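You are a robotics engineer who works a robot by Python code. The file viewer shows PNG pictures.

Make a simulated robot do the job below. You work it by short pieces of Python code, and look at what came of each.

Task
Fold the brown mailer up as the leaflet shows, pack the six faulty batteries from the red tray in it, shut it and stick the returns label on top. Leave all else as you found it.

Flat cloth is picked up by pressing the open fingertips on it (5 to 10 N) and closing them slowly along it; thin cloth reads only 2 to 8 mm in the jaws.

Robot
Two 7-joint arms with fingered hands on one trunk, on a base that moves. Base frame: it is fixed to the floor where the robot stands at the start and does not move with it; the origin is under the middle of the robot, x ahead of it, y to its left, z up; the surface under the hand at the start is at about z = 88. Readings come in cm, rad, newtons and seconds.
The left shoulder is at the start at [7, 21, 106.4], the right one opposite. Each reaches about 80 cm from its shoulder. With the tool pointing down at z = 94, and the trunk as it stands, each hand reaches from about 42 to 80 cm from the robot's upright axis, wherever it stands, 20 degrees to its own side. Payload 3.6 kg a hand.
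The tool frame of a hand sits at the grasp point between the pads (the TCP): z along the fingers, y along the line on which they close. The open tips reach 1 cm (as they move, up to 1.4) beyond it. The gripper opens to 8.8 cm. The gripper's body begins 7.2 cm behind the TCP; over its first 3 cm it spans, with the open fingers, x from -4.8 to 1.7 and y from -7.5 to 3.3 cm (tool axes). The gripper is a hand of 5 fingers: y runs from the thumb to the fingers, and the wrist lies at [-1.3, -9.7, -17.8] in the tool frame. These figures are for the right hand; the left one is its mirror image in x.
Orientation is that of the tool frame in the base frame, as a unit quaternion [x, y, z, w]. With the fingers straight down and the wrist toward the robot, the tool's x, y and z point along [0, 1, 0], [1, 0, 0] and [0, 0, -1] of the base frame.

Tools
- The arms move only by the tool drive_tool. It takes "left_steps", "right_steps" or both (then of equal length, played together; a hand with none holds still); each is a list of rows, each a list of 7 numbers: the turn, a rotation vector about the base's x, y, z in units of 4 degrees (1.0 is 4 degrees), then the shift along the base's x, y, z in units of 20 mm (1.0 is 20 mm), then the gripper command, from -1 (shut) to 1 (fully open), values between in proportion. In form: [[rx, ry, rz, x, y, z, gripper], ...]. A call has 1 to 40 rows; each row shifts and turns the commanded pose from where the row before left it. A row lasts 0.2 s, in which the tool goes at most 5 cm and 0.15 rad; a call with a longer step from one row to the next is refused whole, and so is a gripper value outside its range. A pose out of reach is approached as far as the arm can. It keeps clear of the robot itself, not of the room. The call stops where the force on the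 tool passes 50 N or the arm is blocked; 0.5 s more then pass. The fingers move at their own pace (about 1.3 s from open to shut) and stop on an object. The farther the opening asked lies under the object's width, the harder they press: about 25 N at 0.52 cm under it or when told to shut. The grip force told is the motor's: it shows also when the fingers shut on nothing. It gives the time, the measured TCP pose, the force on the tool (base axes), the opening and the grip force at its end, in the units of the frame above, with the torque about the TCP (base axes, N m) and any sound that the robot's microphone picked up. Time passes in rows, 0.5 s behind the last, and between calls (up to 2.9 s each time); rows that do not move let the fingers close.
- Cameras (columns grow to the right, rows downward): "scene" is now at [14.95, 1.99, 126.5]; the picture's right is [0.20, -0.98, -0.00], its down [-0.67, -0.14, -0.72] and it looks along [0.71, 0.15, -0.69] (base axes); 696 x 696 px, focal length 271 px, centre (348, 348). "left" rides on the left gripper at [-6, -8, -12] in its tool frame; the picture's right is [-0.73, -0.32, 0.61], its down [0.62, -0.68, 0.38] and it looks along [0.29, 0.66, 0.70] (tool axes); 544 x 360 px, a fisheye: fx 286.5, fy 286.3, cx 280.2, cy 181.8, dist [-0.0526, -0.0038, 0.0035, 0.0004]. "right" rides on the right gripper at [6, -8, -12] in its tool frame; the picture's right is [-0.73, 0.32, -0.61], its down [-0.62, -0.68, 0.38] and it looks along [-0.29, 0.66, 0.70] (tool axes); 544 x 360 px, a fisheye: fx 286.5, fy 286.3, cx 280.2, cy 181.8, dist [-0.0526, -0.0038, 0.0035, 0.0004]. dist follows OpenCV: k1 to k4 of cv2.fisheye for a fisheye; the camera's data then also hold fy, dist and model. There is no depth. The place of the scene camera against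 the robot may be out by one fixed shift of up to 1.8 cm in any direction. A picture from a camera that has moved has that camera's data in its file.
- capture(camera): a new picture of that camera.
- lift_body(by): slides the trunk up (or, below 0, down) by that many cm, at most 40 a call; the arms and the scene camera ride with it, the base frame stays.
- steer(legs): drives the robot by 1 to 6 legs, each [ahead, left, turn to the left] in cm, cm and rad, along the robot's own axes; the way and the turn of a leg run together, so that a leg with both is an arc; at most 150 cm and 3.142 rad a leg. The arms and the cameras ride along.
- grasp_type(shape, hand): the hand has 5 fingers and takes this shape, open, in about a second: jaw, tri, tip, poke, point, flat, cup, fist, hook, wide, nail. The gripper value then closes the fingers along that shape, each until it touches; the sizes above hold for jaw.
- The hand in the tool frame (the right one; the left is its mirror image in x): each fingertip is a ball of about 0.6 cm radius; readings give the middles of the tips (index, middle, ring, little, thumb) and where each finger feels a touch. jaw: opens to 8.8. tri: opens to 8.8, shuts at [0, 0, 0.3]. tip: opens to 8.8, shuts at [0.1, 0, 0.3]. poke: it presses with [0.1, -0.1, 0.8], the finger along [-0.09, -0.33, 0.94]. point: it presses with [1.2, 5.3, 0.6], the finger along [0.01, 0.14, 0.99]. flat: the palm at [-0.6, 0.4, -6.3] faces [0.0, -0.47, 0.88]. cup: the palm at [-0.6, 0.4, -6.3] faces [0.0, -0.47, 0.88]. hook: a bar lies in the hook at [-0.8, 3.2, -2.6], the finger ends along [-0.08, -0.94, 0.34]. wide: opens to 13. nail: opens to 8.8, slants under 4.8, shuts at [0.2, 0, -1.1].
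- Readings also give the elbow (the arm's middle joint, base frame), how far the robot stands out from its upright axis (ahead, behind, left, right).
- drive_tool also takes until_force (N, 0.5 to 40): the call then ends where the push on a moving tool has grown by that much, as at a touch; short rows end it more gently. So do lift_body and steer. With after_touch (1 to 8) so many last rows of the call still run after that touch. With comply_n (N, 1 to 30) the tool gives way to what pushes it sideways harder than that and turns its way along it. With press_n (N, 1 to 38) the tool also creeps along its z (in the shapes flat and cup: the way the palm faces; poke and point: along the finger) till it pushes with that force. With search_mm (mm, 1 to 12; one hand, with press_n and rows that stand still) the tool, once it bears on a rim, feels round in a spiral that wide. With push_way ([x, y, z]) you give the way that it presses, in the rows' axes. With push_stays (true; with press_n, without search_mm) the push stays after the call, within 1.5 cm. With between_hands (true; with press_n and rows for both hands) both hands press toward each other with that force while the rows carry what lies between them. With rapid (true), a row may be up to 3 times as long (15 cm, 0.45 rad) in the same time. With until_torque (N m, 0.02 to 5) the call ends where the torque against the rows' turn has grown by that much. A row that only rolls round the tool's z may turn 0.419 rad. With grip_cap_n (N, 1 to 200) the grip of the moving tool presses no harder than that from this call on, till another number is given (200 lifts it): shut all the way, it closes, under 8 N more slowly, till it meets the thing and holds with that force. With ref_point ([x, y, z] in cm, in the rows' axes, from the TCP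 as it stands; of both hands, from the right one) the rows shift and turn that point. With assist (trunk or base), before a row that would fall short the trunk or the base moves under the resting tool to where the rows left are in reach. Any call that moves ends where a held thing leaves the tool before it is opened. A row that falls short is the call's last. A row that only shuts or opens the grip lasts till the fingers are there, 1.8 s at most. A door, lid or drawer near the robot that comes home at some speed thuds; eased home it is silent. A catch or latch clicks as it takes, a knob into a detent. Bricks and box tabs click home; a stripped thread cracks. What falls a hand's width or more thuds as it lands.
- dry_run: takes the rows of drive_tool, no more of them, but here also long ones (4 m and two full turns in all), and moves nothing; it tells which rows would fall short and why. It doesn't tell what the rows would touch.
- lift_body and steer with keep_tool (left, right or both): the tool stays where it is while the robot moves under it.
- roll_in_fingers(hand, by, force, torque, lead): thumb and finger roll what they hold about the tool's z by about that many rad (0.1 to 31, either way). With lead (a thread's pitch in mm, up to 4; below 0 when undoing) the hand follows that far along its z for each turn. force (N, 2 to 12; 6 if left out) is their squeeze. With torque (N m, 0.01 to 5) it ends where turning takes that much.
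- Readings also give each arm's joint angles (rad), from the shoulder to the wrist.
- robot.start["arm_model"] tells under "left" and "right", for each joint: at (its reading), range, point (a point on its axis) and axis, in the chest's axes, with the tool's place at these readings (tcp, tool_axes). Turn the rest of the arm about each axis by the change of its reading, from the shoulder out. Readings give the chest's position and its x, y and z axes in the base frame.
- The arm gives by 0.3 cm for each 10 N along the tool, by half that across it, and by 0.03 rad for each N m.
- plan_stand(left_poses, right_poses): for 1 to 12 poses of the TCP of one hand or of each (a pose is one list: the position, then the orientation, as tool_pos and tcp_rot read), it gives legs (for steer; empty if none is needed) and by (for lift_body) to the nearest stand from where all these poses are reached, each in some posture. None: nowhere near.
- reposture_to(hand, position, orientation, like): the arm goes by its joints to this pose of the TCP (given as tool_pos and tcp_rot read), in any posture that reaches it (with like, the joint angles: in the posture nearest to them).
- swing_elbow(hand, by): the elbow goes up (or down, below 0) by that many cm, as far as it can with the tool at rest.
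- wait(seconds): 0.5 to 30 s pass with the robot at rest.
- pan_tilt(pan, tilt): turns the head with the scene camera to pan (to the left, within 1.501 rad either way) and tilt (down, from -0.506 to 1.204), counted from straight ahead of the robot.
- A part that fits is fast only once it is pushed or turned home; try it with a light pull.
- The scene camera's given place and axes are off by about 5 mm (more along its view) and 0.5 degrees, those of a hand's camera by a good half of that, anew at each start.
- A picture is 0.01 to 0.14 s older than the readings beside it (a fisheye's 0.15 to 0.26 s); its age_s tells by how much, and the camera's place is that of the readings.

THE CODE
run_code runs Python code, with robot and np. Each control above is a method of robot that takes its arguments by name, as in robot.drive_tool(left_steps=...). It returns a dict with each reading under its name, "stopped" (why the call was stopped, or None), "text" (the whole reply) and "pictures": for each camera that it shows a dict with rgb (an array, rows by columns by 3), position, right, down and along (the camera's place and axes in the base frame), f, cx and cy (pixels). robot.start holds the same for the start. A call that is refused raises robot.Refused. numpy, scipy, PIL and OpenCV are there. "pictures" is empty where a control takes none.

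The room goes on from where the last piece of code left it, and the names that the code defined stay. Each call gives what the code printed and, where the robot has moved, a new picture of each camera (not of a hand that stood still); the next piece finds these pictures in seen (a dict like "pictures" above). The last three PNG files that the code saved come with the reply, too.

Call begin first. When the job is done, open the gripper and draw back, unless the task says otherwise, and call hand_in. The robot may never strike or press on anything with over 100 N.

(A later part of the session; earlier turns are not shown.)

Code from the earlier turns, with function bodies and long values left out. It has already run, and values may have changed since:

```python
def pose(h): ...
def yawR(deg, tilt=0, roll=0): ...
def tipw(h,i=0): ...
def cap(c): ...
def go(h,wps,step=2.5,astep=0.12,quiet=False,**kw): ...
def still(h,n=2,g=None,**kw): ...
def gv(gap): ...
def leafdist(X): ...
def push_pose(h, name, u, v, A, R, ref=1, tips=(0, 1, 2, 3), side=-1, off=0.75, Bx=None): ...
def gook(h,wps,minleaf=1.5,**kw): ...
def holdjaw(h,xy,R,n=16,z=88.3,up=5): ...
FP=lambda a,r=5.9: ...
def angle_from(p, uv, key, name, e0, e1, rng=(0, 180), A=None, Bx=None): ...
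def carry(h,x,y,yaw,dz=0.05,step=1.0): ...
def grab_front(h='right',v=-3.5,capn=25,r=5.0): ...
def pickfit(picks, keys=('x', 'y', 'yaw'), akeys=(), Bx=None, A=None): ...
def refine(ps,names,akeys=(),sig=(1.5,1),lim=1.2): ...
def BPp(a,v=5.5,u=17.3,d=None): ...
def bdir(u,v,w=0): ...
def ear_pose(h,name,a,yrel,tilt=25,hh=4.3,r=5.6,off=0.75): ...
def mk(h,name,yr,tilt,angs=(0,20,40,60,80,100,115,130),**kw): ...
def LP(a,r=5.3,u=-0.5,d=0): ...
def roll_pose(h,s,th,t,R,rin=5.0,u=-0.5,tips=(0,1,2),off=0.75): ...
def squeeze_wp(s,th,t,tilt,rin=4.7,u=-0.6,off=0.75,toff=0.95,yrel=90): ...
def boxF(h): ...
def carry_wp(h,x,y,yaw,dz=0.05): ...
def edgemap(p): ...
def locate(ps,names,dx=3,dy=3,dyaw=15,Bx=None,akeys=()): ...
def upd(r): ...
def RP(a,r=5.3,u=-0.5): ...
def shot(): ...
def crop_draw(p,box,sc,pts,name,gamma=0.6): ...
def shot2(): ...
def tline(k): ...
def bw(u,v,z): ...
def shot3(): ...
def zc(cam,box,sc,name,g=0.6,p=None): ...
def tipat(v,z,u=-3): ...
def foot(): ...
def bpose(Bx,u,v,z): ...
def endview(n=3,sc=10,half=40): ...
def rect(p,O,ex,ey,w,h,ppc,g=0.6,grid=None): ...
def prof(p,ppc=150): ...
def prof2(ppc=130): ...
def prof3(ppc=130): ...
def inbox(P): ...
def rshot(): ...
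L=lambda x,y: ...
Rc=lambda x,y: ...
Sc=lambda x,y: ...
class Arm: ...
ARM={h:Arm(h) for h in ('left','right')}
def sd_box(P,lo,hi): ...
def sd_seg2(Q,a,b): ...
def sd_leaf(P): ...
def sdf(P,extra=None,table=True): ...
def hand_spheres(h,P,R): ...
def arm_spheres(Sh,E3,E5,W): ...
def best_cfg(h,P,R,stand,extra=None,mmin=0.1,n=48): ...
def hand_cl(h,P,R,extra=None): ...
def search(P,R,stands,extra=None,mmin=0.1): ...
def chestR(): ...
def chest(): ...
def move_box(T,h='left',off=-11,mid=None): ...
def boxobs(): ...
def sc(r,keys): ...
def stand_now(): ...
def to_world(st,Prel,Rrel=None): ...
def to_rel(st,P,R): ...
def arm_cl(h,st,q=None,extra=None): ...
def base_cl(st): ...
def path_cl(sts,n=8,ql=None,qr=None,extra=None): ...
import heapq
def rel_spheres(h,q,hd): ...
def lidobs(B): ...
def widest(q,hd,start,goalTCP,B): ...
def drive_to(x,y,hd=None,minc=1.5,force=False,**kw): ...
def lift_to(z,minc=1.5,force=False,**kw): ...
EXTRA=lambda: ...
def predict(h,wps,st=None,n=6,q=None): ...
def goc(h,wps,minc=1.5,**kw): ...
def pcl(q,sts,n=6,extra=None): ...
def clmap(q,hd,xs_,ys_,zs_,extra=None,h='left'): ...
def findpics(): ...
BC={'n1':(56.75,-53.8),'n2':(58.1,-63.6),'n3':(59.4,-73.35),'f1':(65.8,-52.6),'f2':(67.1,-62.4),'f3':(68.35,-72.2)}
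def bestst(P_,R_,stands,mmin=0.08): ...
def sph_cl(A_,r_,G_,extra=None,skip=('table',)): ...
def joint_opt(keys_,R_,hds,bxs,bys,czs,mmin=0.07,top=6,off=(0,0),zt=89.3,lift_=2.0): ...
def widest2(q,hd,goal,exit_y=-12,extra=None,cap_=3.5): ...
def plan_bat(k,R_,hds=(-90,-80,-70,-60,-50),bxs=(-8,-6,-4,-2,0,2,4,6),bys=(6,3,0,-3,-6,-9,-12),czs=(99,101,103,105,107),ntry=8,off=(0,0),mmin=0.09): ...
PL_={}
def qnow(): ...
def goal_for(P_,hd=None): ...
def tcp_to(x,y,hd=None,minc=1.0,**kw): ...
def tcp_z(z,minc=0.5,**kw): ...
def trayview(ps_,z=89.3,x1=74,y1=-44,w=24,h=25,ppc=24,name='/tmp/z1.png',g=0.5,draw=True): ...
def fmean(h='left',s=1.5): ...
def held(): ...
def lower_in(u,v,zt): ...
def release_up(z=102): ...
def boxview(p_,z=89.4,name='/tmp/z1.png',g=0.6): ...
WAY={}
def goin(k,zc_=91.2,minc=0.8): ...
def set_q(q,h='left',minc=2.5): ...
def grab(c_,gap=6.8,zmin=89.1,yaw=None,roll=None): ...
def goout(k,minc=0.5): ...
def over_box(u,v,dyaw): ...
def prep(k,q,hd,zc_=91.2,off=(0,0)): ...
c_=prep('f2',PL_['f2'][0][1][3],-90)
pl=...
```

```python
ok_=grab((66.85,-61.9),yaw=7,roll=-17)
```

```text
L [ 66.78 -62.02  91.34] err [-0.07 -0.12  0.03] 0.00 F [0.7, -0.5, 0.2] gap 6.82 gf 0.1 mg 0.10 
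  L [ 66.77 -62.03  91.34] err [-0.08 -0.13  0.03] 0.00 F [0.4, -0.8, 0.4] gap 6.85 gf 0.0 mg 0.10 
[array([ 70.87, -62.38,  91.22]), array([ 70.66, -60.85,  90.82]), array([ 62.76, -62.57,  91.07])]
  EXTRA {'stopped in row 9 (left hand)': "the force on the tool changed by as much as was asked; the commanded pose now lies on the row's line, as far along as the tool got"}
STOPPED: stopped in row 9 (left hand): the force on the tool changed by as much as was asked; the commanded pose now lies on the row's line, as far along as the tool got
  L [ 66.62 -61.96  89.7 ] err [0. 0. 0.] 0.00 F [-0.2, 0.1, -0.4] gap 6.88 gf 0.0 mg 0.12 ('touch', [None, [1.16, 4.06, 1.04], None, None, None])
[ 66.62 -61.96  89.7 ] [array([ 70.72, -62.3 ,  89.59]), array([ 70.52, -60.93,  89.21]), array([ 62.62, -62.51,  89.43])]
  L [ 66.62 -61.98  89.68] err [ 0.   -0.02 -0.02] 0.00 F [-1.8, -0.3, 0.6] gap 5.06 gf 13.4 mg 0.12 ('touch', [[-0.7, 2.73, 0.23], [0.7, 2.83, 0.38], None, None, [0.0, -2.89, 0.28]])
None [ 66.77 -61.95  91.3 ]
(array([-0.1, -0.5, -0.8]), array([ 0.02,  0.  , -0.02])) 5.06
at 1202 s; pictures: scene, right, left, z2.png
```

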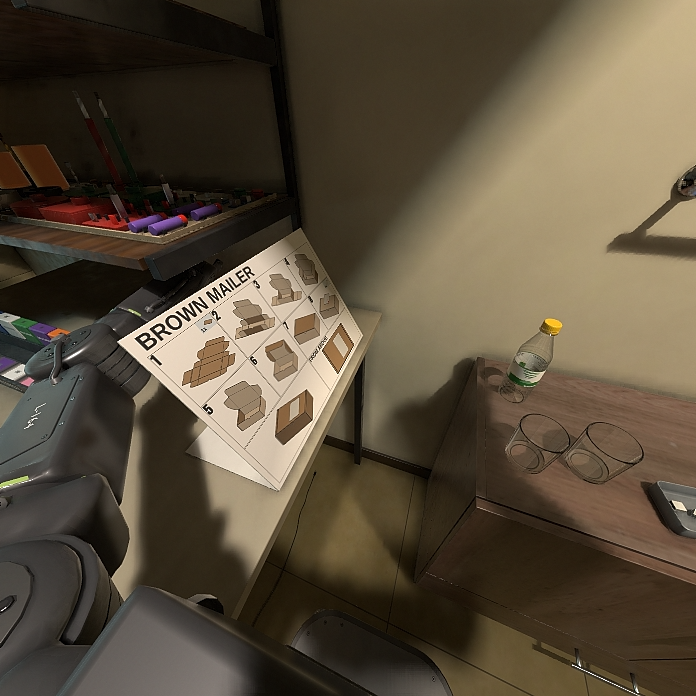

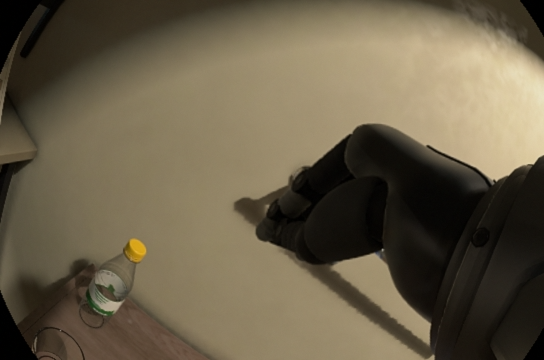

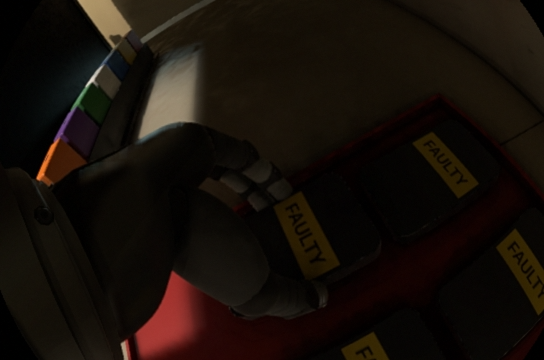

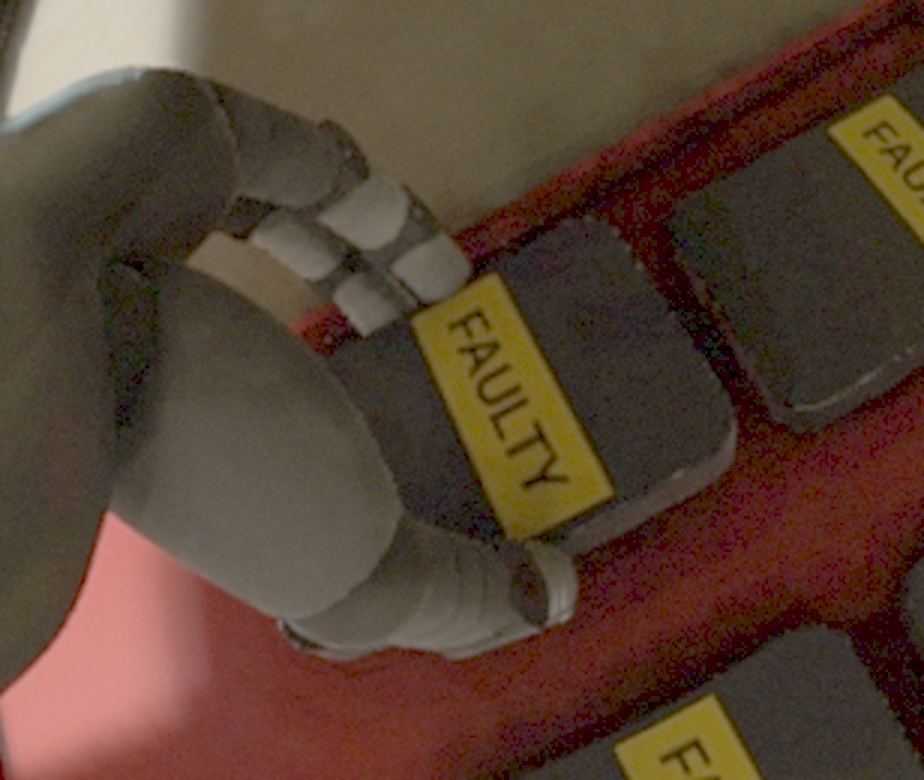

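```python
goout('f2')
over_box(0.2,4.3,-6)
lower_in(0.2,4.3,90.6)
pl=cap('left'); boxview(pl,z=90.5)
```

```text
drive None [ -7.9  10.6 -90.1 112.1] planned clearance (1.5, 'brk') L [ 56.98 -48.71  91.33]
drive None [-10.3  48.  -90.  112.1] planned clearance (1.9, 'brk') L [ 54.8  -11.39  91.33]
drive None [-13.3  47.8 -90.3 112.2] planned clearance (7.7, 'box') L [ 51.45 -11.22  91.34]
lift None [-13.3  47.8 -90.3 121.6] (10.2, 'wing') L [ 51.63 -11.37 100.95]
drive None [-13.1  47.7 -96.2 121.7] planned clearance (6.8, 'leaf') L [ 45.14 -17.79 100.87]
(1.0, 'lid')
drive None [ -4.8  90.3 -96.3 121.6] planned clearance (1.0, 'lid') L [ 53.59  24.87 101.06]
5.02 [ -0.25   4.52 101.06]
/tmp/z1.png crop (0, 0, 544, 360) scale 2
  L [ 54.08  24.55 101.03] err [ 0.04 -0.1  -0.03] 0.00 F [-0.2, 0.7, -1.5] gap 5.02 gf 14.4 mg 0.15 ('touch', [[-0.66, 2.62, 0.32], [0.69, 2.71, 0.34], None, None, [0.07, -2.84, 0.31]])
None [ 0.14  4.2  92.64] left_wrist_force: [0.6, -0.1, -0.8]
  EXTRA {'stopped in row 10 (left hand)': "the force on the tool changed by as much as was asked; the commanded pose now lies on the row's line, as far along as the tool got"}
STOPPED: stopped in row 10 (left hand): the force on the tool changed by as much as was asked; the commanded pose now lies on the row's line, as far along as the tool got
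  L [53.86 24.6  90.79] err [0. 0. 0.] 0.00 F [-0.4, 0.0, -0.5] gap 5.03 gf 14.1 mg 0.19 ('touch', [[-0.79, 2.7, 0.33], [0.56, 2.73, 0.33], None, None, [0.04, -2.86, 0.3]])
[ 0.02  4.25 90.79]
at 1224 s; pictures: scene, right, left, z1.png
```

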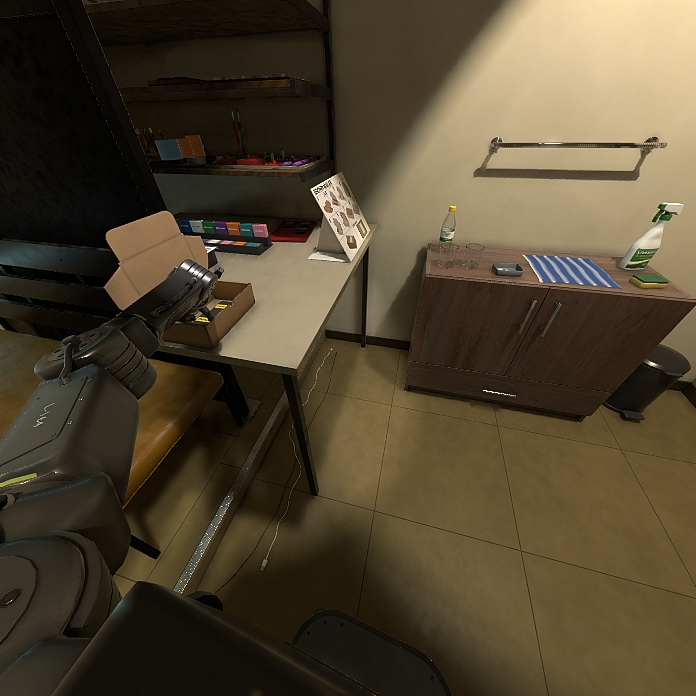

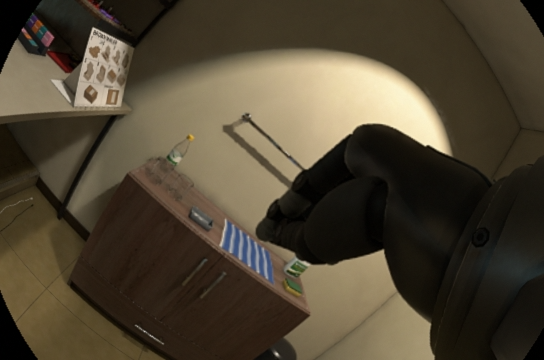

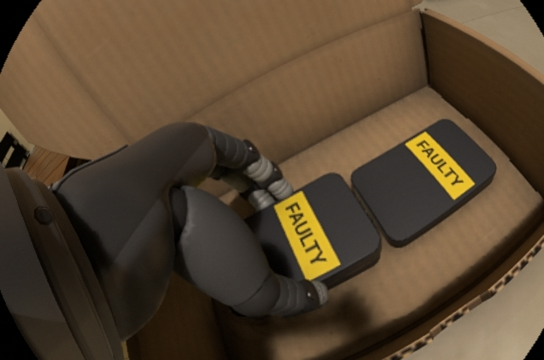

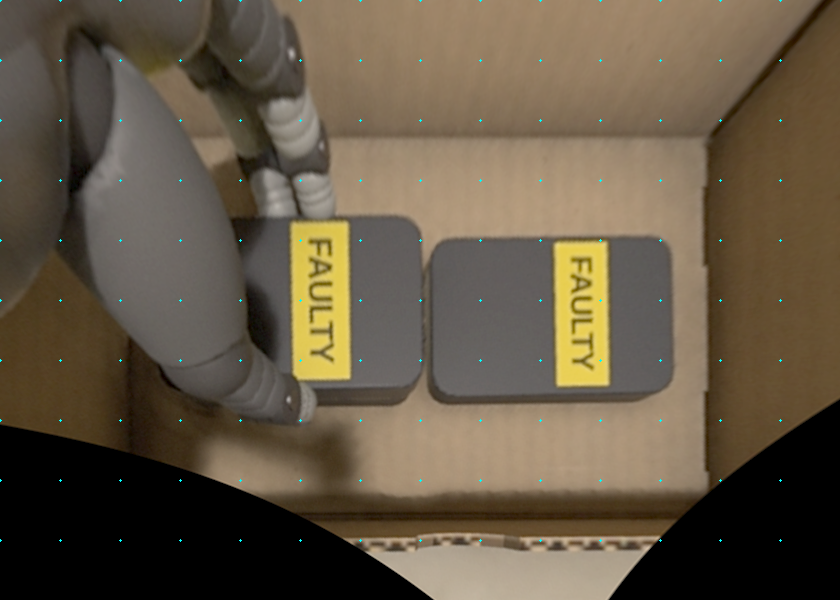

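```python
release_up()
BC.update(n2=(57.9,-63.0),n3=(59.25,-72.7),f3=(68.25,-71.6))
c_=prep('n2',PL_['n2'][0][1][3],-80)
if c_>1.5:
    goin('n2')
    pl=cap('left'); trayview([pl],z=89.5,ppc=26,x1=76,y1=-52,w=28,h=26)
    print([np.round(tipw('left',i),2) for i in (0,1,4)])
```

```text
L [54.02 24.63 90.84] err [0.16 0.03 0.05] 0.00 F [-0.5, 0.2, -0.4] gap 6.51 gf 0.0 mg 0.18 
None [  0.14   4.35 101.79]
drive None [ -8.7  90.4 -96.1 124.5] planned clearance (1.3, 'lid') L [ 50.    24.62 101.77]
drive None [-16.7  65.6 -96.  124.4] planned clearance (5.4, 'lid') L [ 42.19  -0.16 101.78]
Traceback (most recent call last):
  File "code207", line 3, in <module>
    c_=prep('n2',PL_['n2'][0][1][3],-80)
  File "code204", line 7, in prep
    if abs(s_[2]-hd)>1.0: drive_to(s_[0],s_[1],hd)
                          ~~~~~~~~^^^^^^^^^^^^^^^^
  File "code156", line 13, in drive_to
    if worst[0]<minc and not force: raise RuntimeError(f'drive not run {worst}')
                                    ^^^^^^^^^^^^^^^^^^^^^^^^^^^^^^^^^^^^^^^^^^^^
RuntimeError: drive not run (-2.2, 'lid')
at 1238 s; pictures: scene, right, left
```

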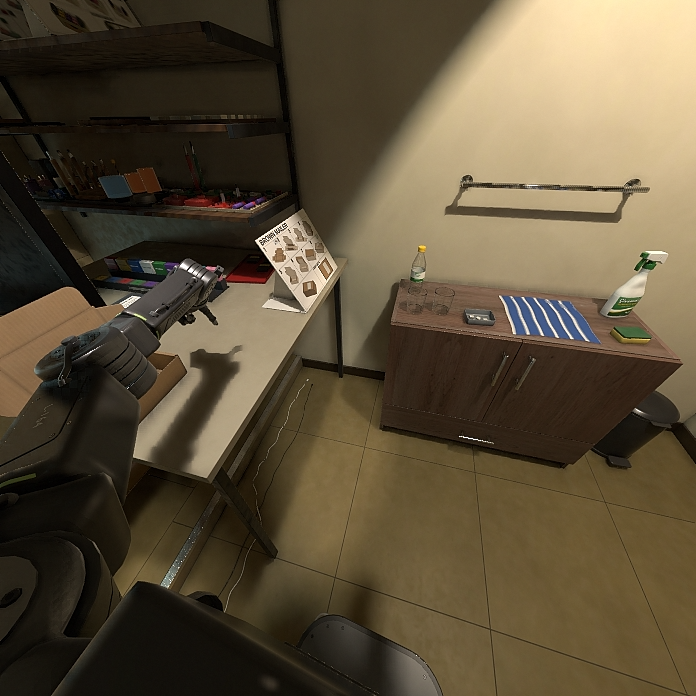

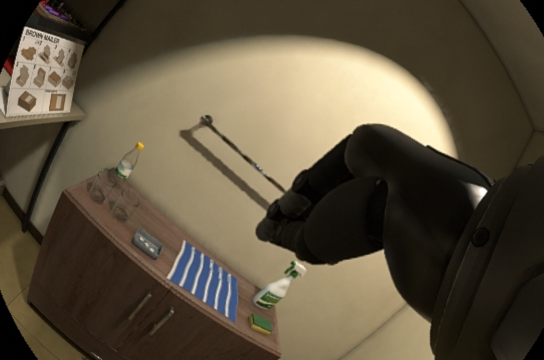

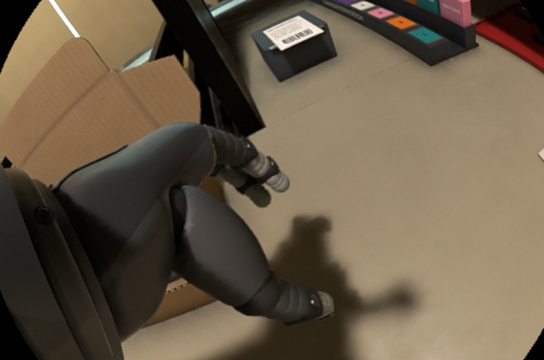

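```python
def prep(k,q,hd,zc_=91.2,off=(0,0)):
    P_=pose('left')[0]
    if P_[0]>51: tcp_to(P_[0]-4,P_[1],None,minc=0.3)
    drive_to(-24,62,None,minc=0.5)
    s_=stand_now()
    if abs(s_[2]-hd)>1.0: drive_to(s_[0],s_[1],hd)
    f_=ARM['left'].fk(np.array(q)); zrel=f_['P'][2]
    if stand_now()[3]+zrel<103: lift_to(103.5-zrel)
    set_q(q); still('left',3,gv(7.0))
    g_=goal_for([BC[k][0]+off[0],BC[k][1]+off[1],zc_],hd)
    w_=widest2(qnow(),hd,(g_[0],g_[1],g_[3]),extra=EXTRA()); print('goal',np.round(g_,1),round(w_[0],1),w_[1].round(1).tolist(),w_[2])
    WAY[k]=(w_[1],hd,g_[3]); return w_[0]
c_=prep('n2',PL_['n2'][0][1][3],-80)
if c_>1.5:
    goin('n2')
    pl=cap('left'); trayview([pl],z=89.5,ppc=26,x1=76,y1=-52,w=28,h=26)
    print([np.round(tipw('left',i),2) for i in (0,1,4)])
```

```text
drive None [-23.4  61.8 -96.2 124.4] planned clearance (8.0, 'box') L [ 35.07  -3.49 101.7 ]
drive None [-23.7  62.3 -80.1 124.3] planned clearance (4.5, 'lid') L [ 50.95  15.41 101.8 ]
target [ 36.1   2.3 104.6] cl (10.8, 'box')
None left_joint angles: [1.267, 0.693, -0.965, 0.853, 0.487, -1.351, 1.653] [ 36.17   2.18 104.66] (-23.72, 62.29, np.float64(-80.09949975928909), 124.23)
  L [ 36.     2.28 104.68] err [-0.17  0.1   0.02] 0.00 F [0.3, 0.9, -0.7] gap 7.08 gf 0.0 mg 0.06 
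goal [ -2.   -3.2 -80.  110.6] 2.3 [[-9.0, 47.8], [-2.0, -3.2]] [(2.2, 'brk')]
drive None [-10.   48.3 -79.9 124.2] planned clearance (10.5, 'base') L [ 49.77 -12.15 104.59]
lift None [-10.   48.3 -79.9 110.8] (5.5, 'box') L [ 49.66 -12.08  91.26]
drive None [ -4.4  10.3 -79.9 110.8] planned clearance (1.9, 'brk') L [ 55.61 -49.98  91.18]
drive None [ -1.7  -3.2 -80.2 110.9] planned clearance (2.0, 'brk') L [ 58.09 -63.39  91.23]
[ 58.09 -63.39  91.23] left_joint angles: [1.267, 0.696, -0.974, 0.855, 0.494, -1.347, 1.658]
[array([ 62.23, -64.08,  91.24]), array([ 62.16, -62.62,  90.63]), array([ 53.91, -63.74,  90.92])]
at 1255 s; pictures: scene, right, left, z1.png
```

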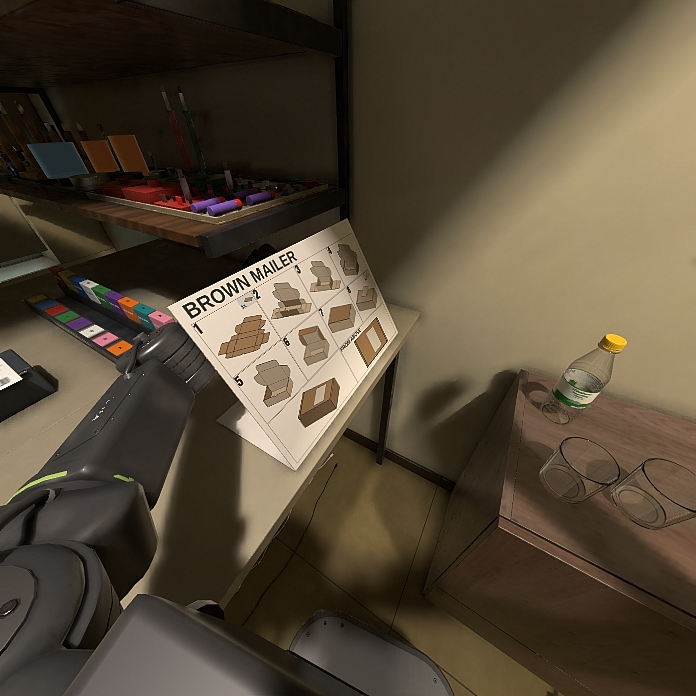

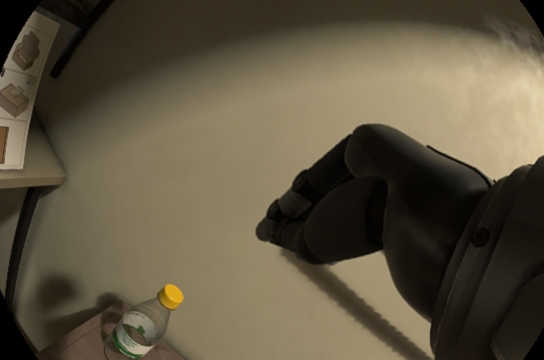

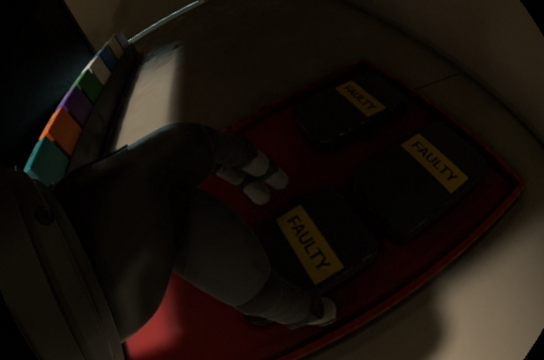

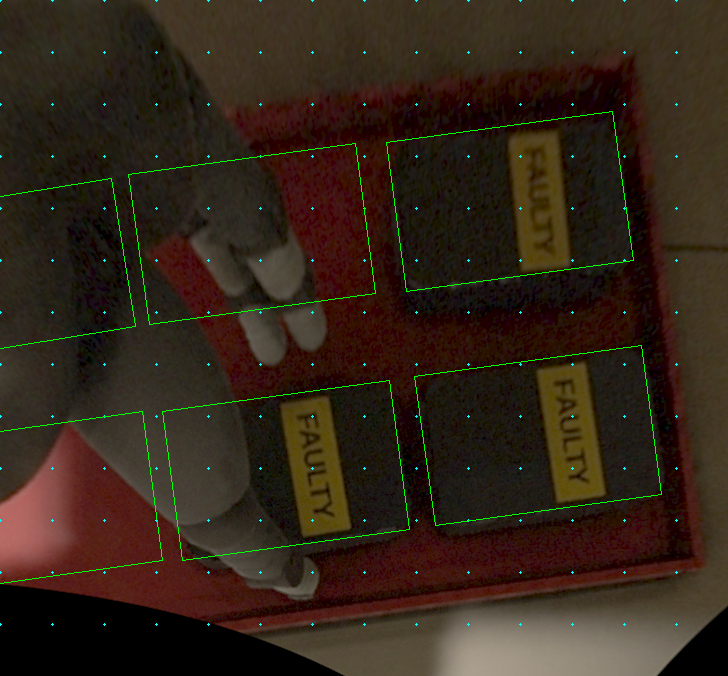

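```python
ok_=grab((57.95,-63.05))
```

```text
L [ 57.72 -62.91  91.25] err [-0.23  0.14  0.02] 0.00 F [0.6, -0.2, 0.3] gap 6.89 gf 0.0 mg 0.05 
  L [ 57.72 -62.9   91.26] err [-0.23  0.15  0.03] 0.00 F [-0.4, 0.0, 1.3] gap 6.89 gf 0.0 mg 0.05 
[array([ 61.65, -63.57,  91.26]), array([ 61.58, -62.1 ,  90.7 ]), array([ 53.65, -63.19,  91.02])]
  EXTRA {'stopped in row 9 (left hand)': "the force on the tool changed by as much as was asked; the commanded pose now lies on the row's line, as far along as the tool got"}
STOPPED: stopped in row 9 (left hand): the force on the tool changed by as much as was asked; the commanded pose now lies on the row's line, as far along as the tool got
  L [ 57.84 -62.9   89.78] err [0. 0. 0.] 0.00 F [0.5, 1.3, 1.4] gap 6.91 gf 0.0 mg 0.08 ('touch', [None, [1.14, 4.09, 1.06], None, None, None])
[ 57.84 -62.9   89.78] [array([ 61.77, -63.57,  89.79]), array([ 61.85, -62.14,  89.28]), array([ 53.77, -63.19,  89.53])]
  L [ 57.85 -62.92  89.75] err [ 0.01 -0.02 -0.03] 0.00 F [1.1, -1.1, 1.3] gap 5.04 gf 13.5 mg 0.08 ('touch', [[-0.67, 2.71, 0.34], [0.8, 2.74, 0.54], None, None, [0.13, -2.91, 0.23]])
None [ 57.87 -62.94  91.42]
(array([ 0. , -0.6, -0.5]), array([ 0.  , -0.02, -0.01])) 4.99
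at 1264 s; pictures: scene, right, left, z2.png
```

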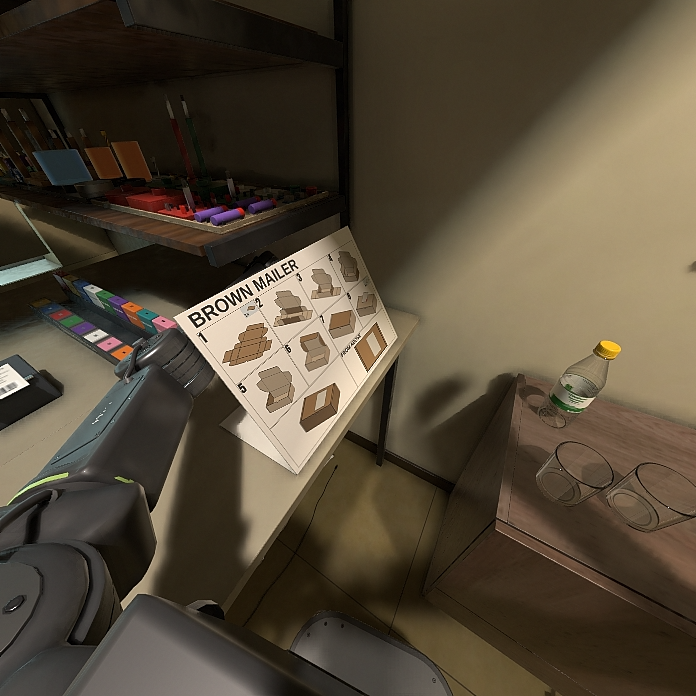

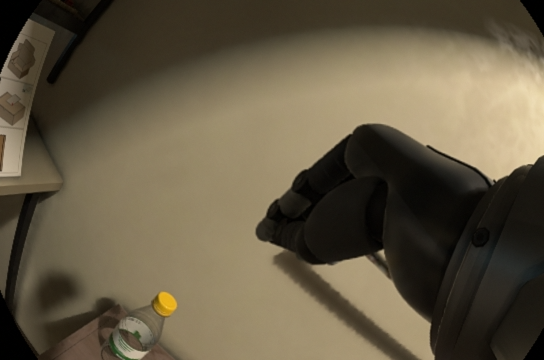

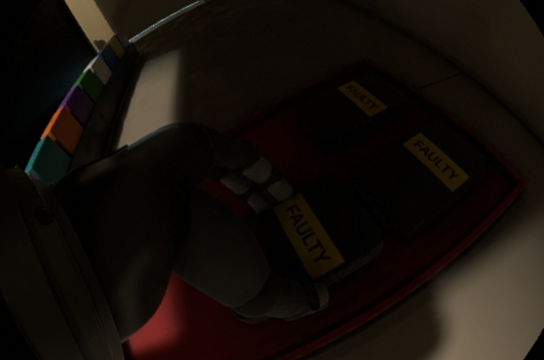

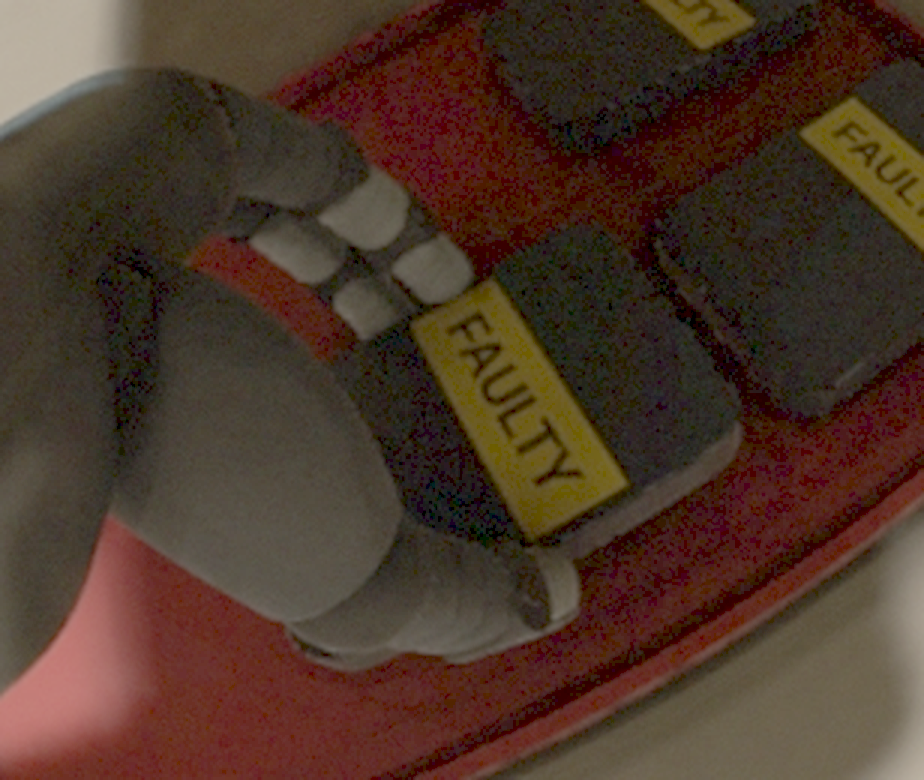

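```python
goout('n2')
over_box(0.2,4.3,-6)
pl=cap('left'); boxview(pl,z=pose('left')[0][2]-0.15,name='/tmp/z2.png')
lower_in(0.2,4.3,91.9)
pl=cap('left'); boxview(pl,z=91.7)
```

```text
drive None [ -9.4  48.  -79.7 112.4] planned clearance (1.9, 'brk') L [ 50.24 -11.3   91.53]
lift None [ -9.4  48.  -79.7 121.9] (6.3, 'box') L [ 50.3  -11.37 100.68]
drive None [ -9.3  48.  -86.  121.9] planned clearance (9.1, 'leaf') L [ 43.79 -17.41 100.75]
(0.8, 'lid')
drive None [  0.1  90.3 -86.1 122. ] planned clearance (0.8, 'lid') L [ 53.49  24.44 100.74]
4.98 [ -0.35   4.1  100.74]
/tmp/z1.png crop (0, 0, 544, 360) scale 2
  L [ 53.99  24.88 100.78] err [-0.05  0.23  0.04] 0.00 F [-0.2, 0.5, -1.0] gap 4.97 gf 14.0 mg 0.09 ('touch', [[-0.71, 2.78, 0.36], [0.75, 2.63, 0.28], None, None, [0.16, -3.0, 0.19]])
None [ 0.14  4.44 93.89] left_wrist_force: [-0.7, -0.3, -1.3]
  EXTRA {'stopped in row 12 (left hand)': "the force on the tool changed by as much as was asked; the commanded pose now lies on the row's line, as far along as the tool got"}
STOPPED: stopped in row 12 (left hand): the force on the tool changed by as much as was asked; the commanded pose now lies on the row's line, as far along as the tool got
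  L [54.13 24.69 91.94] err [0. 0. 0.] 0.00 F [0.2, -0.3, -0.4] gap 4.98 gf 13.8 mg 0.13 ('touch', [[-0.74, 2.69, 0.34], [0.59, 2.58, 0.32], None, None, [0.02, -2.98, 0.26]])
[ 0.29  4.34 91.94]
at 1282 s; pictures: scene, right, left, z2.png, z1.png
```

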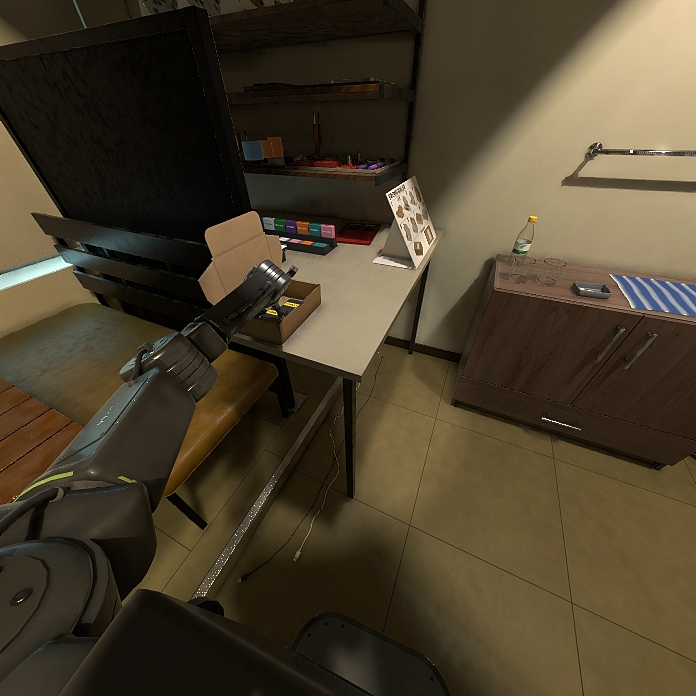

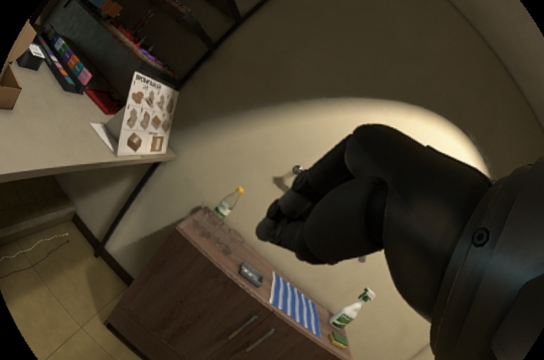

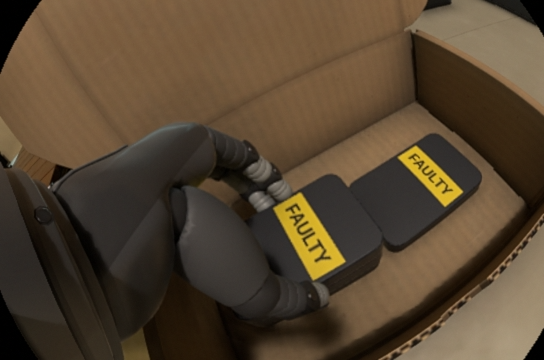

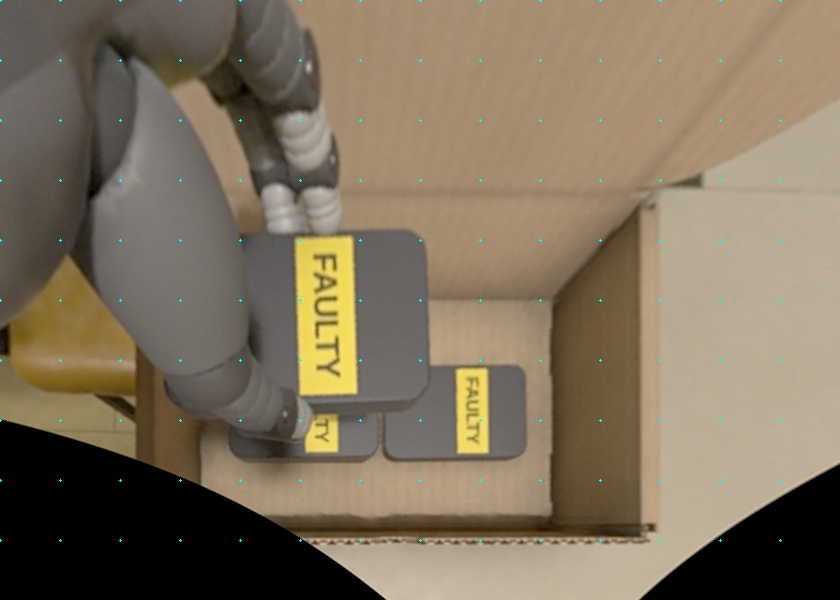

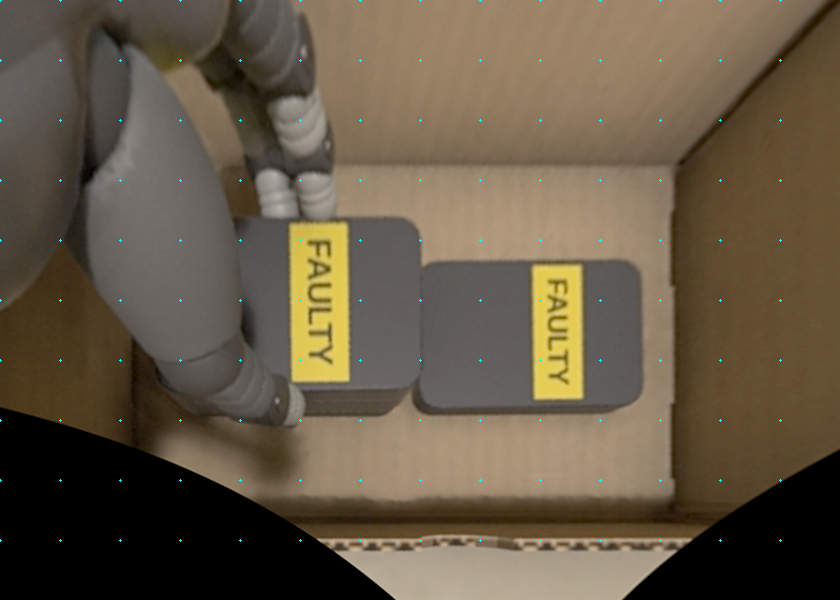

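```python
release_up()
BC.update(n3=(59.25,-72.8),f3=(68.25,-71.7))
for k in ('n3','f3'):
  for yw_,ro_ in ((2,-22),(-3,-22),(0,-24)):
    print(k,yw_,ro_)
    PL_[(k,yw_,ro_)]=plan_bat(k,yawR(yw_,0,ro_),hds=(-100,-90,-80),bxs=(0,2,4,5,6,7),bys=(0,-3,-6,-9,-12,-14),ntry=5,czs=(99,101,103,105,107,109,111),mmin=0.07)
```

```text
L [54.16 24.71 91.95] err [0.03 0.02 0.01] 0.00 F [0.2, -0.8, -0.1] gap 6.42 gf 0.1 mg 0.13 
None [  0.16   4.36 101.98]
n3 2 -22
n3 1.0 (7, -6, -90, 99) [ 1.82  0.77 -1.89  0.83  1.1  -1.32  1.85] mg 0.09 base 2.5 [[-4.0, 55.5], [7.0, -6.0]] [(1.6, 'leaf')]
n3 1.0 (7, -9, -90, 101) [ 1.87  0.91 -1.97  1.09  1.08 -1.34  1.98] mg 0.07 base 2.5 [[-4.0, 52.5], [7.0, -9.0]] [(1.1, 'leaf')]
n3 -3 -22
n3 2.0 (6, -6, -90, 99) [ 1.75  0.82 -1.72  0.84  1.01 -1.3   1.73] mg 0.11 base 3.5 [[-5.0, 55.5], [6.0, -6.0]] [(2.0, 'leaf')]
n3 1.4 (7, -6, -90, 103) [ 1.59  0.84 -1.52  0.91  0.86 -1.32  1.78] mg 0.09 base 2.5 [[-5.0, 55.5], [7.0, -6.0]] [(2.1, 'leaf')]
n3 0 -24
n3 1.8 (6, -6, -90, 101) [ 1.62  0.84 -1.53  0.89  0.86 -1.34  1.81] mg 0.07 base 3.5 [[-7.0, 55.5], [6.0, -6.0]] [(1.7, 'leaf')]
n3 1.7 (6, -6, -90, 99) [ 1.75  0.83 -1.72  0.87  0.99 -1.31  1.82] mg 0.1 base 3.5 [[-6.0, 55.5], [6.0, -6.0]] [(2.1, 'leaf')]
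f3 2 -22
f3 2.2 (7, -9, -90, 99) [ 1.66  0.93 -1.48  0.78  0.87 -1.32  1.61] mg 0.1 base 2.5 [[-10.0, 51.0], [-5.0, 15.0], [7.0, -9.0]] [(2.7, 'brk'), (2.2, 'leaf')]
f3 1.9 (7, -9, -90, 101) [ 1.52  0.93 -1.27  0.8   0.75 -1.33  1.6 ] mg 0.08 base 2.5 [[-11.0, 51.0], [-5.0, 15.0], [7.0, -9.0]] [(2.7, 'brk'), (1.9, 'leaf')]
f3 -3 -22
f3 2.6 (7, -9, -90, 99) [ 1.57  0.96 -1.28  0.82  0.8  -1.31  1.5 ] mg 0.1 base 2.5 [[-12.0, 51.0], [-11.0, 33.0], [-4.0, 12.0], [7.0, -9.0]] [(4.1, 'box'), (2.6, 'brk'), (2.6, 'brk')]
f3 2.3 (7, -9, -90, 101) [ 1.51  0.97 -1.25  0.84  0.78 -1.29  1.53] mg 0.13 base 2.5 [[-12.0, 51.0], [-5.0, 13.5], [7.0, -9.0]] [(2.6, 'brk'), (2.3, 'leaf')]
f3 0 -24
f3 2.8 (7, -9, -90, 99) [ 1.56  0.97 -1.28  0.85  0.77 -1.32  1.59] mg 0.09 base 2.5 [[-12.0, 51.0], [-10.0, 30.0], [-7.0, 25.5], [-5.0, 13.5], [7.0, -9.0]] [(3.2, 'leaf'), (3.0, 'leaf'), (2.9, 'brk'), (2.8, 'brk')]
f3 2.7 (7, -6, -90, 99) [ 1.57  0.76 -1.14  0.5   0.65 -1.23  1.45] mg 0.18 base 2.5 [[-8.0, 54.0], [-5.0, 16.5], [7.0, -6.0]] [(2.8, 'rack2'), (2.7, 'leaf')]
at 1291 s; pictures: scene, right, left
```

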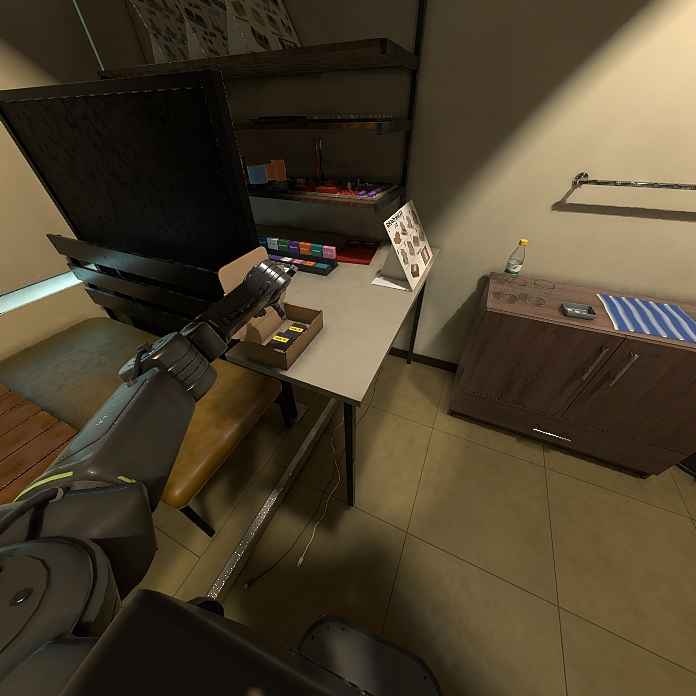

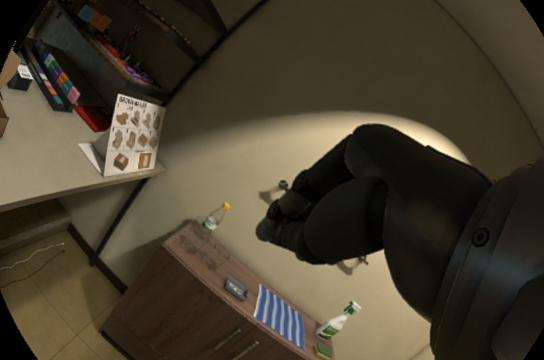

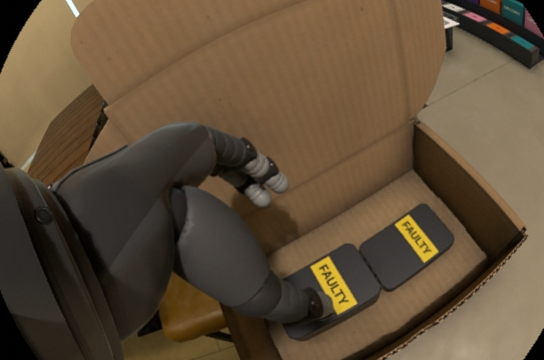

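```python
for k in ('n3','f3'):
  for yw_,ro_ in ((2,-21),(0,-22)):
    print(k,yw_,ro_)
    PL_[(k,yw_,ro_,'o')]=plan_bat(k,yawR(yw_,0,ro_),hds=(-90,-80),bxs=(0,2,4,5,6),bys=(0,-3,-6,-9,-12),ntry=6,czs=(101,103,105,107,109,111),mmin=0.07,off=(-0.35,2.6))
```

```text
n3 2 -21
n3 1.9 (5, -6, -80, 101) [ 1.64  0.53 -1.56  0.65  0.91 -1.33  1.73] mg 0.08 base 2.5 [[-6.0, 52.5], [5.0, -6.0]] [(1.9, 'leaf')]
n3 1.7 (5, -9, -80, 103) [ 1.7   0.7  -1.76  0.97  1.01 -1.33  1.91] mg 0.08 base 2.5 [[-6.0, 49.5], [5.0, -9.0]] [(1.7, 'leaf')]
n3 0 -22
n3 2.3 (5, -9, -80, 101) [ 1.75  0.72 -1.78  1.    1.03 -1.32  1.88] mg 0.09 base 2.5 [[-6.0, 49.5], [5.0, -9.0]] [(2.3, 'leaf')]
n3 2.3 (5, -6, -80, 101) [ 1.64  0.57 -1.57  0.72  0.92 -1.31  1.74] mg 0.1 base 2.5 [[-6.0, 52.5], [5.0, -6.0]] [(2.3, 'leaf')]
f3 2 -21
f3 2.2 (5, -12, -80, 101) [ 1.64  0.84 -1.53  0.89  0.91 -1.3   1.66] mg 0.11 base 2.5 [[-11.0, 46.5], [-6.0, 9.0], [5.0, -12.0]] [(2.2, 'rack2'), (2.3, 'rack2')]
f3 2.2 (6, -9, -90, 101) [ 1.6   1.05 -1.46  0.96  0.86 -1.34  1.67] mg 0.07 base 3.5 [[-12.0, 49.5], [-5.0, 12.0], [6.0, -9.0]] [(2.3, 'rack2'), (2.3, 'rack2')]
f3 0 -22
f3 2.5 (6, -6, -90, 105) [ 1.35  0.9  -1.03  0.76  0.62 -1.27  1.54] mg 0.15 base 3.5 [[-10.0, 52.5], [-6.0, 15.0], [6.0, -6.0]] [(2.7, 'brk'), (2.5, 'brk')]
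f3 2.5 (6, -6, -90, 103) [ 1.4   0.9  -1.05  0.75  0.63 -1.29  1.52] mg 0.12 base 3.5 [[-10.0, 52.5], [-6.0, 15.0], [6.0, -6.0]] [(2.7, 'brk'), (2.5, 'brk')]
at 1291 s; pictures: none, as the robot has not moved
```

```python
Pr_,Rr_=pose('right'); go('right',[(Pr_+[0,0,10],Rr_,-1)],step=2)
OFF=(-0.35,2.6)
c_=prep('n3',PL_[('n3',0,-22,'o')][1][1][3],-80,off=OFF)
W_,hd,cz=WAY['n3']
if c_>1.3:
    drive_to(W_[0][0]-1,W_[0][1],hd); tcp_z(91.2)
    d_=W_[-1]-W_[-2]; d_/=np.linalg.norm(d_)
    for w in W_[1:-1]: drive_to(w[0],w[1],hd,minc=1)
    m_=W_[-1]-8*d_; drive_to(m_[0],m_[1],hd,minc=1)
    r=robot.pan_tilt(pan=0.95,tilt=0.6); upd(r)
```

```text
R [-22.03  40.29 145.59] err [0.05 0.   0.01] 0.00 F [-0.8, -0.2, 0.4] gap 0.0 gf 11.8 mg 0.26 
drive None [ -3.5  90.4 -86.1 124.8] planned clearance (1.2, 'lid') L [ 50.03  24.59 101.86]
drive None [-24.   61.7 -85.9 124.8] planned clearance (6.2, 'lid') L [ 30.05  -3.71 101.98]
drive None [-23.7  61.5 -79.9 124.8] planned clearance (8.7, 'box') L [ 36.58   2.22 101.86]
target [ 30.3  -2.6 113.1] cl (22.0, 'box')
None left_joint angles: [1.667, 0.597, -1.62, 0.77, 0.948, -1.311, 1.768] [ 30.29  -2.65 113.13] (-23.71, 61.5, np.float64(-79.92761242074984), 124.86)
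  L [ 30.3   -2.62 113.15] err [0.01 0.03 0.02] 0.00 F [-0.5, -0.7, -1.0] gap 7.01 gf 0.1 mg 0.10 
goal [  5.   -6.  -80.  102.9] 2.3 [[-5.0, 52.5], [5.0, -6.0]] [(2.3, 'brk')]
drive None [ -6.4  52.7 -80.2 124.9] planned clearance (8.0, 'base') L [ 48.13 -11.68 113.  ]
lift None [ -6.4  52.7 -80.2 102.9] (6.1, 'box') L [ 47.91 -11.65  91.48]
Traceback (most recent call last):
  File "code213", line 9, in <module>
    m_=W_[-1]-8*d_; drive_to(m_[0],m_[1],hd,minc=1)
                    ~~~~~~~~^^^^^^^^^^^^^^^^^^^^^^^
  File "code156", line 13, in drive_to
    if worst[0]<minc and not force: raise RuntimeError(f'drive not run {worst}')
                                    ^^^^^^^^^^^^^^^^^^^^^^^^^^^^^^^^^^^^^^^^^^^^
RuntimeError: drive not run (0.6, 'base')
at 1308 s; pictures: scene, right, left
```

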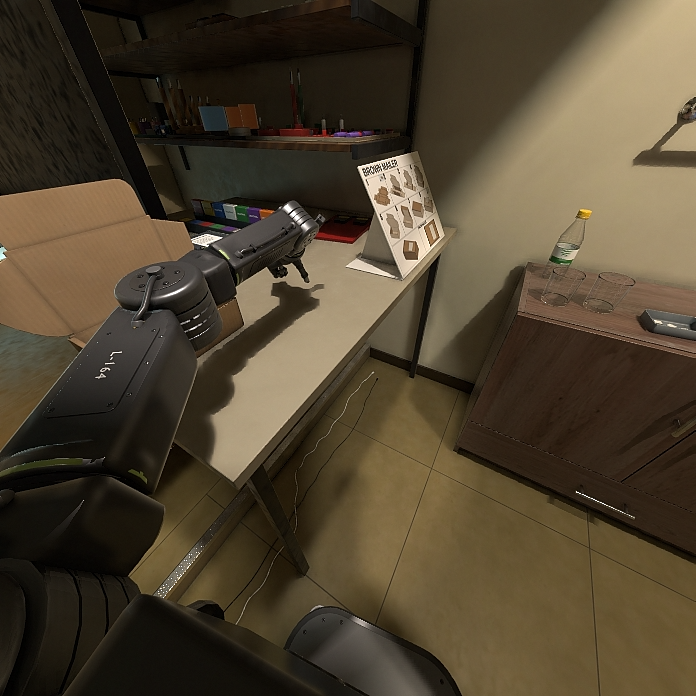

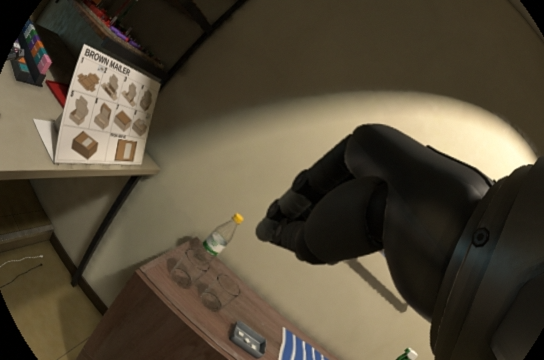

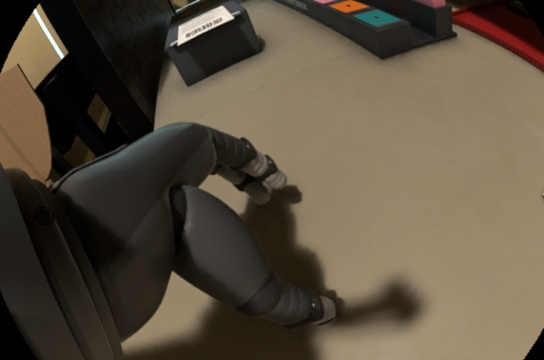

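```python
def widest2(q,hd,goal,exit_y=-12,extra=None,cap_=3.5):
    A_,r_,Pt=rel_spheres('left',q,hd)
    gx,gy,cz=goal
    xs_=gx+np.arange(-26,8.1,1.0); ys_=gy+np.arange(-3,72.1,1.5)
    Gd=np.stack(np.meshgrid(xs_,ys_,[cz],indexing='ij'),-1)[:,:,0]
    M,_=sph_cl(A_,r_,Gd,extra)
    Bc=np.array([[min(base_cl((x,y,hd,cz))) for y in ys_] for x in xs_])
    M=np.minimum(M,Bc+0.3)
    s_=(26,2); cost=1+30*np.maximum(0,cap_+1-M)**3
    dist={s_:0};par={};pq=[(0,s_)];end=None
    while pq:
        d_,u_=heapq.heappop(pq)
        if d_>dist[u_]: continue
        if ys_[u_[1]]+Pt[1]>=exit_y: end=u_;break
        for dx_,dy_ in ((1,0),(-1,0),(0,1),(0,-1),(1,1),(-1,1),(-1,-1),(1,-1)):
            v_=(u_[0]+dx_,u_[1]+dy_)
            if 0<=v_[0]<len(xs_) and 0<=v_[1]<len(ys_):
                nd=d_+cost[v_]*np.hypot(dx_,1.5*dy_)
                if nd<dist.get(v_,1e18): dist[v_]=nd;par[v_]=u_;heapq.heappush(pq,(nd,v_))
    pa_=[end]
    while pa_[-1]!=s_: pa_.append(par[pa_[-1]])
    pts_=np.array([[xs_[i],ys_[j]] for i,j in pa_]); cl_=np.array([M[i,j] for i,j in pa_])
    def segc(a,b):
        T_=np.linspace(0,1,max(2,int(np.linalg.norm(b-a))+1))[:,None]; Q_=a*(1-T_)+b*T_
        c_,w_=sph_cl(A_,r_,np.c_[Q_,np.full(len(Q_),cz)],extra)
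        bc=min(min(base_cl((x,y,hd,cz))) for x,y in Q_[::2])+0.3
        return (c_.min(),w_[c_.argmin()]) if c_.min()<bc else (bc,'base')
    out=[0];i=0
    while i<len(pts_)-1:
        j=len(pts_)-1
        while j>i+1 and segc(pts_[i],pts_[j])[0]<min(cl_[i:j+1].min(),cap_+1)-0.15: j-=1
        out.append(j);i=j
    W_=pts_[out]
    return cl_.min(),W_,[(round(float(c[0]),1),str(c[1])) for c in (segc(a,b) for a,b in zip(W_[:-1],W_[1:]))]
def replan(k,off,hd,zc_=91.2):
    g_=goal_for([BC[k][0]+off[0],BC[k][1]+off[1],zc_],hd)
    w_=widest2(qnow(),hd,(g_[0],g_[1],g_[3]),extra=EXTRA()); print('goal',np.round(g_,1),round(w_[0],1),w_[1].round(1).tolist(),w_[2])
    WAY[k]=(w_[1],hd,g_[3]); return w_[0]
def goin_short(k,short_=8):
    W_,hd,cz=WAY[k]
    d_=W_[-1]-W_[-2]; L_=np.linalg.norm(d_); d_/=L_
    for w in W_[1:-1]: drive_to(w[0],w[1],hd,minc=1)
    if L_>short_+2:
        m_=W_[-1]-short_*d_; drive_to(m_[0],m_[1],hd,minc=1)
if replan('n3',OFF,-80)>1.3:
    tcp_z(91.2)
    goin_short('n3')
    r=robot.pan_tilt(pan=0.95,tilt=0.6); upd(r)
```

```text
goal [  4.4  -6.  -80.  102.7] 1.9 [[-6.6, 52.5], [-3.6, 31.5], [-1.6, 30.0], [-0.6, 6.0], [4.4, -6.0]] [(2.3, 'leaf'), (2.3, 'leaf'), (1.9, 'base'), (2.3, 'brk')]
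lift None [ -6.4  52.7 -80.2 103. ] (5.9, 'box') L [ 48.06 -11.56  91.11]
drive None [ -3.3  31.6 -80.1 103. ] planned clearance (2.2, 'base') L [ 50.72 -32.65  91.06]
drive None [ -1.9  30.1 -79.9 103. ] planned clearance (2.5, 'leaf') L [ 52.35 -34.2   91.13]
drive None [ -0.4   6.2 -79.6 103. ] planned clearance (1.8, 'base') L [ 53.67 -58.14  90.94]
drive None [  1.2   1.5 -80.3 103. ] planned clearance (2.4, 'brk') L [ 54.98 -63.12  91.1 ]
at 1318 s; pictures: scene, right, left
```

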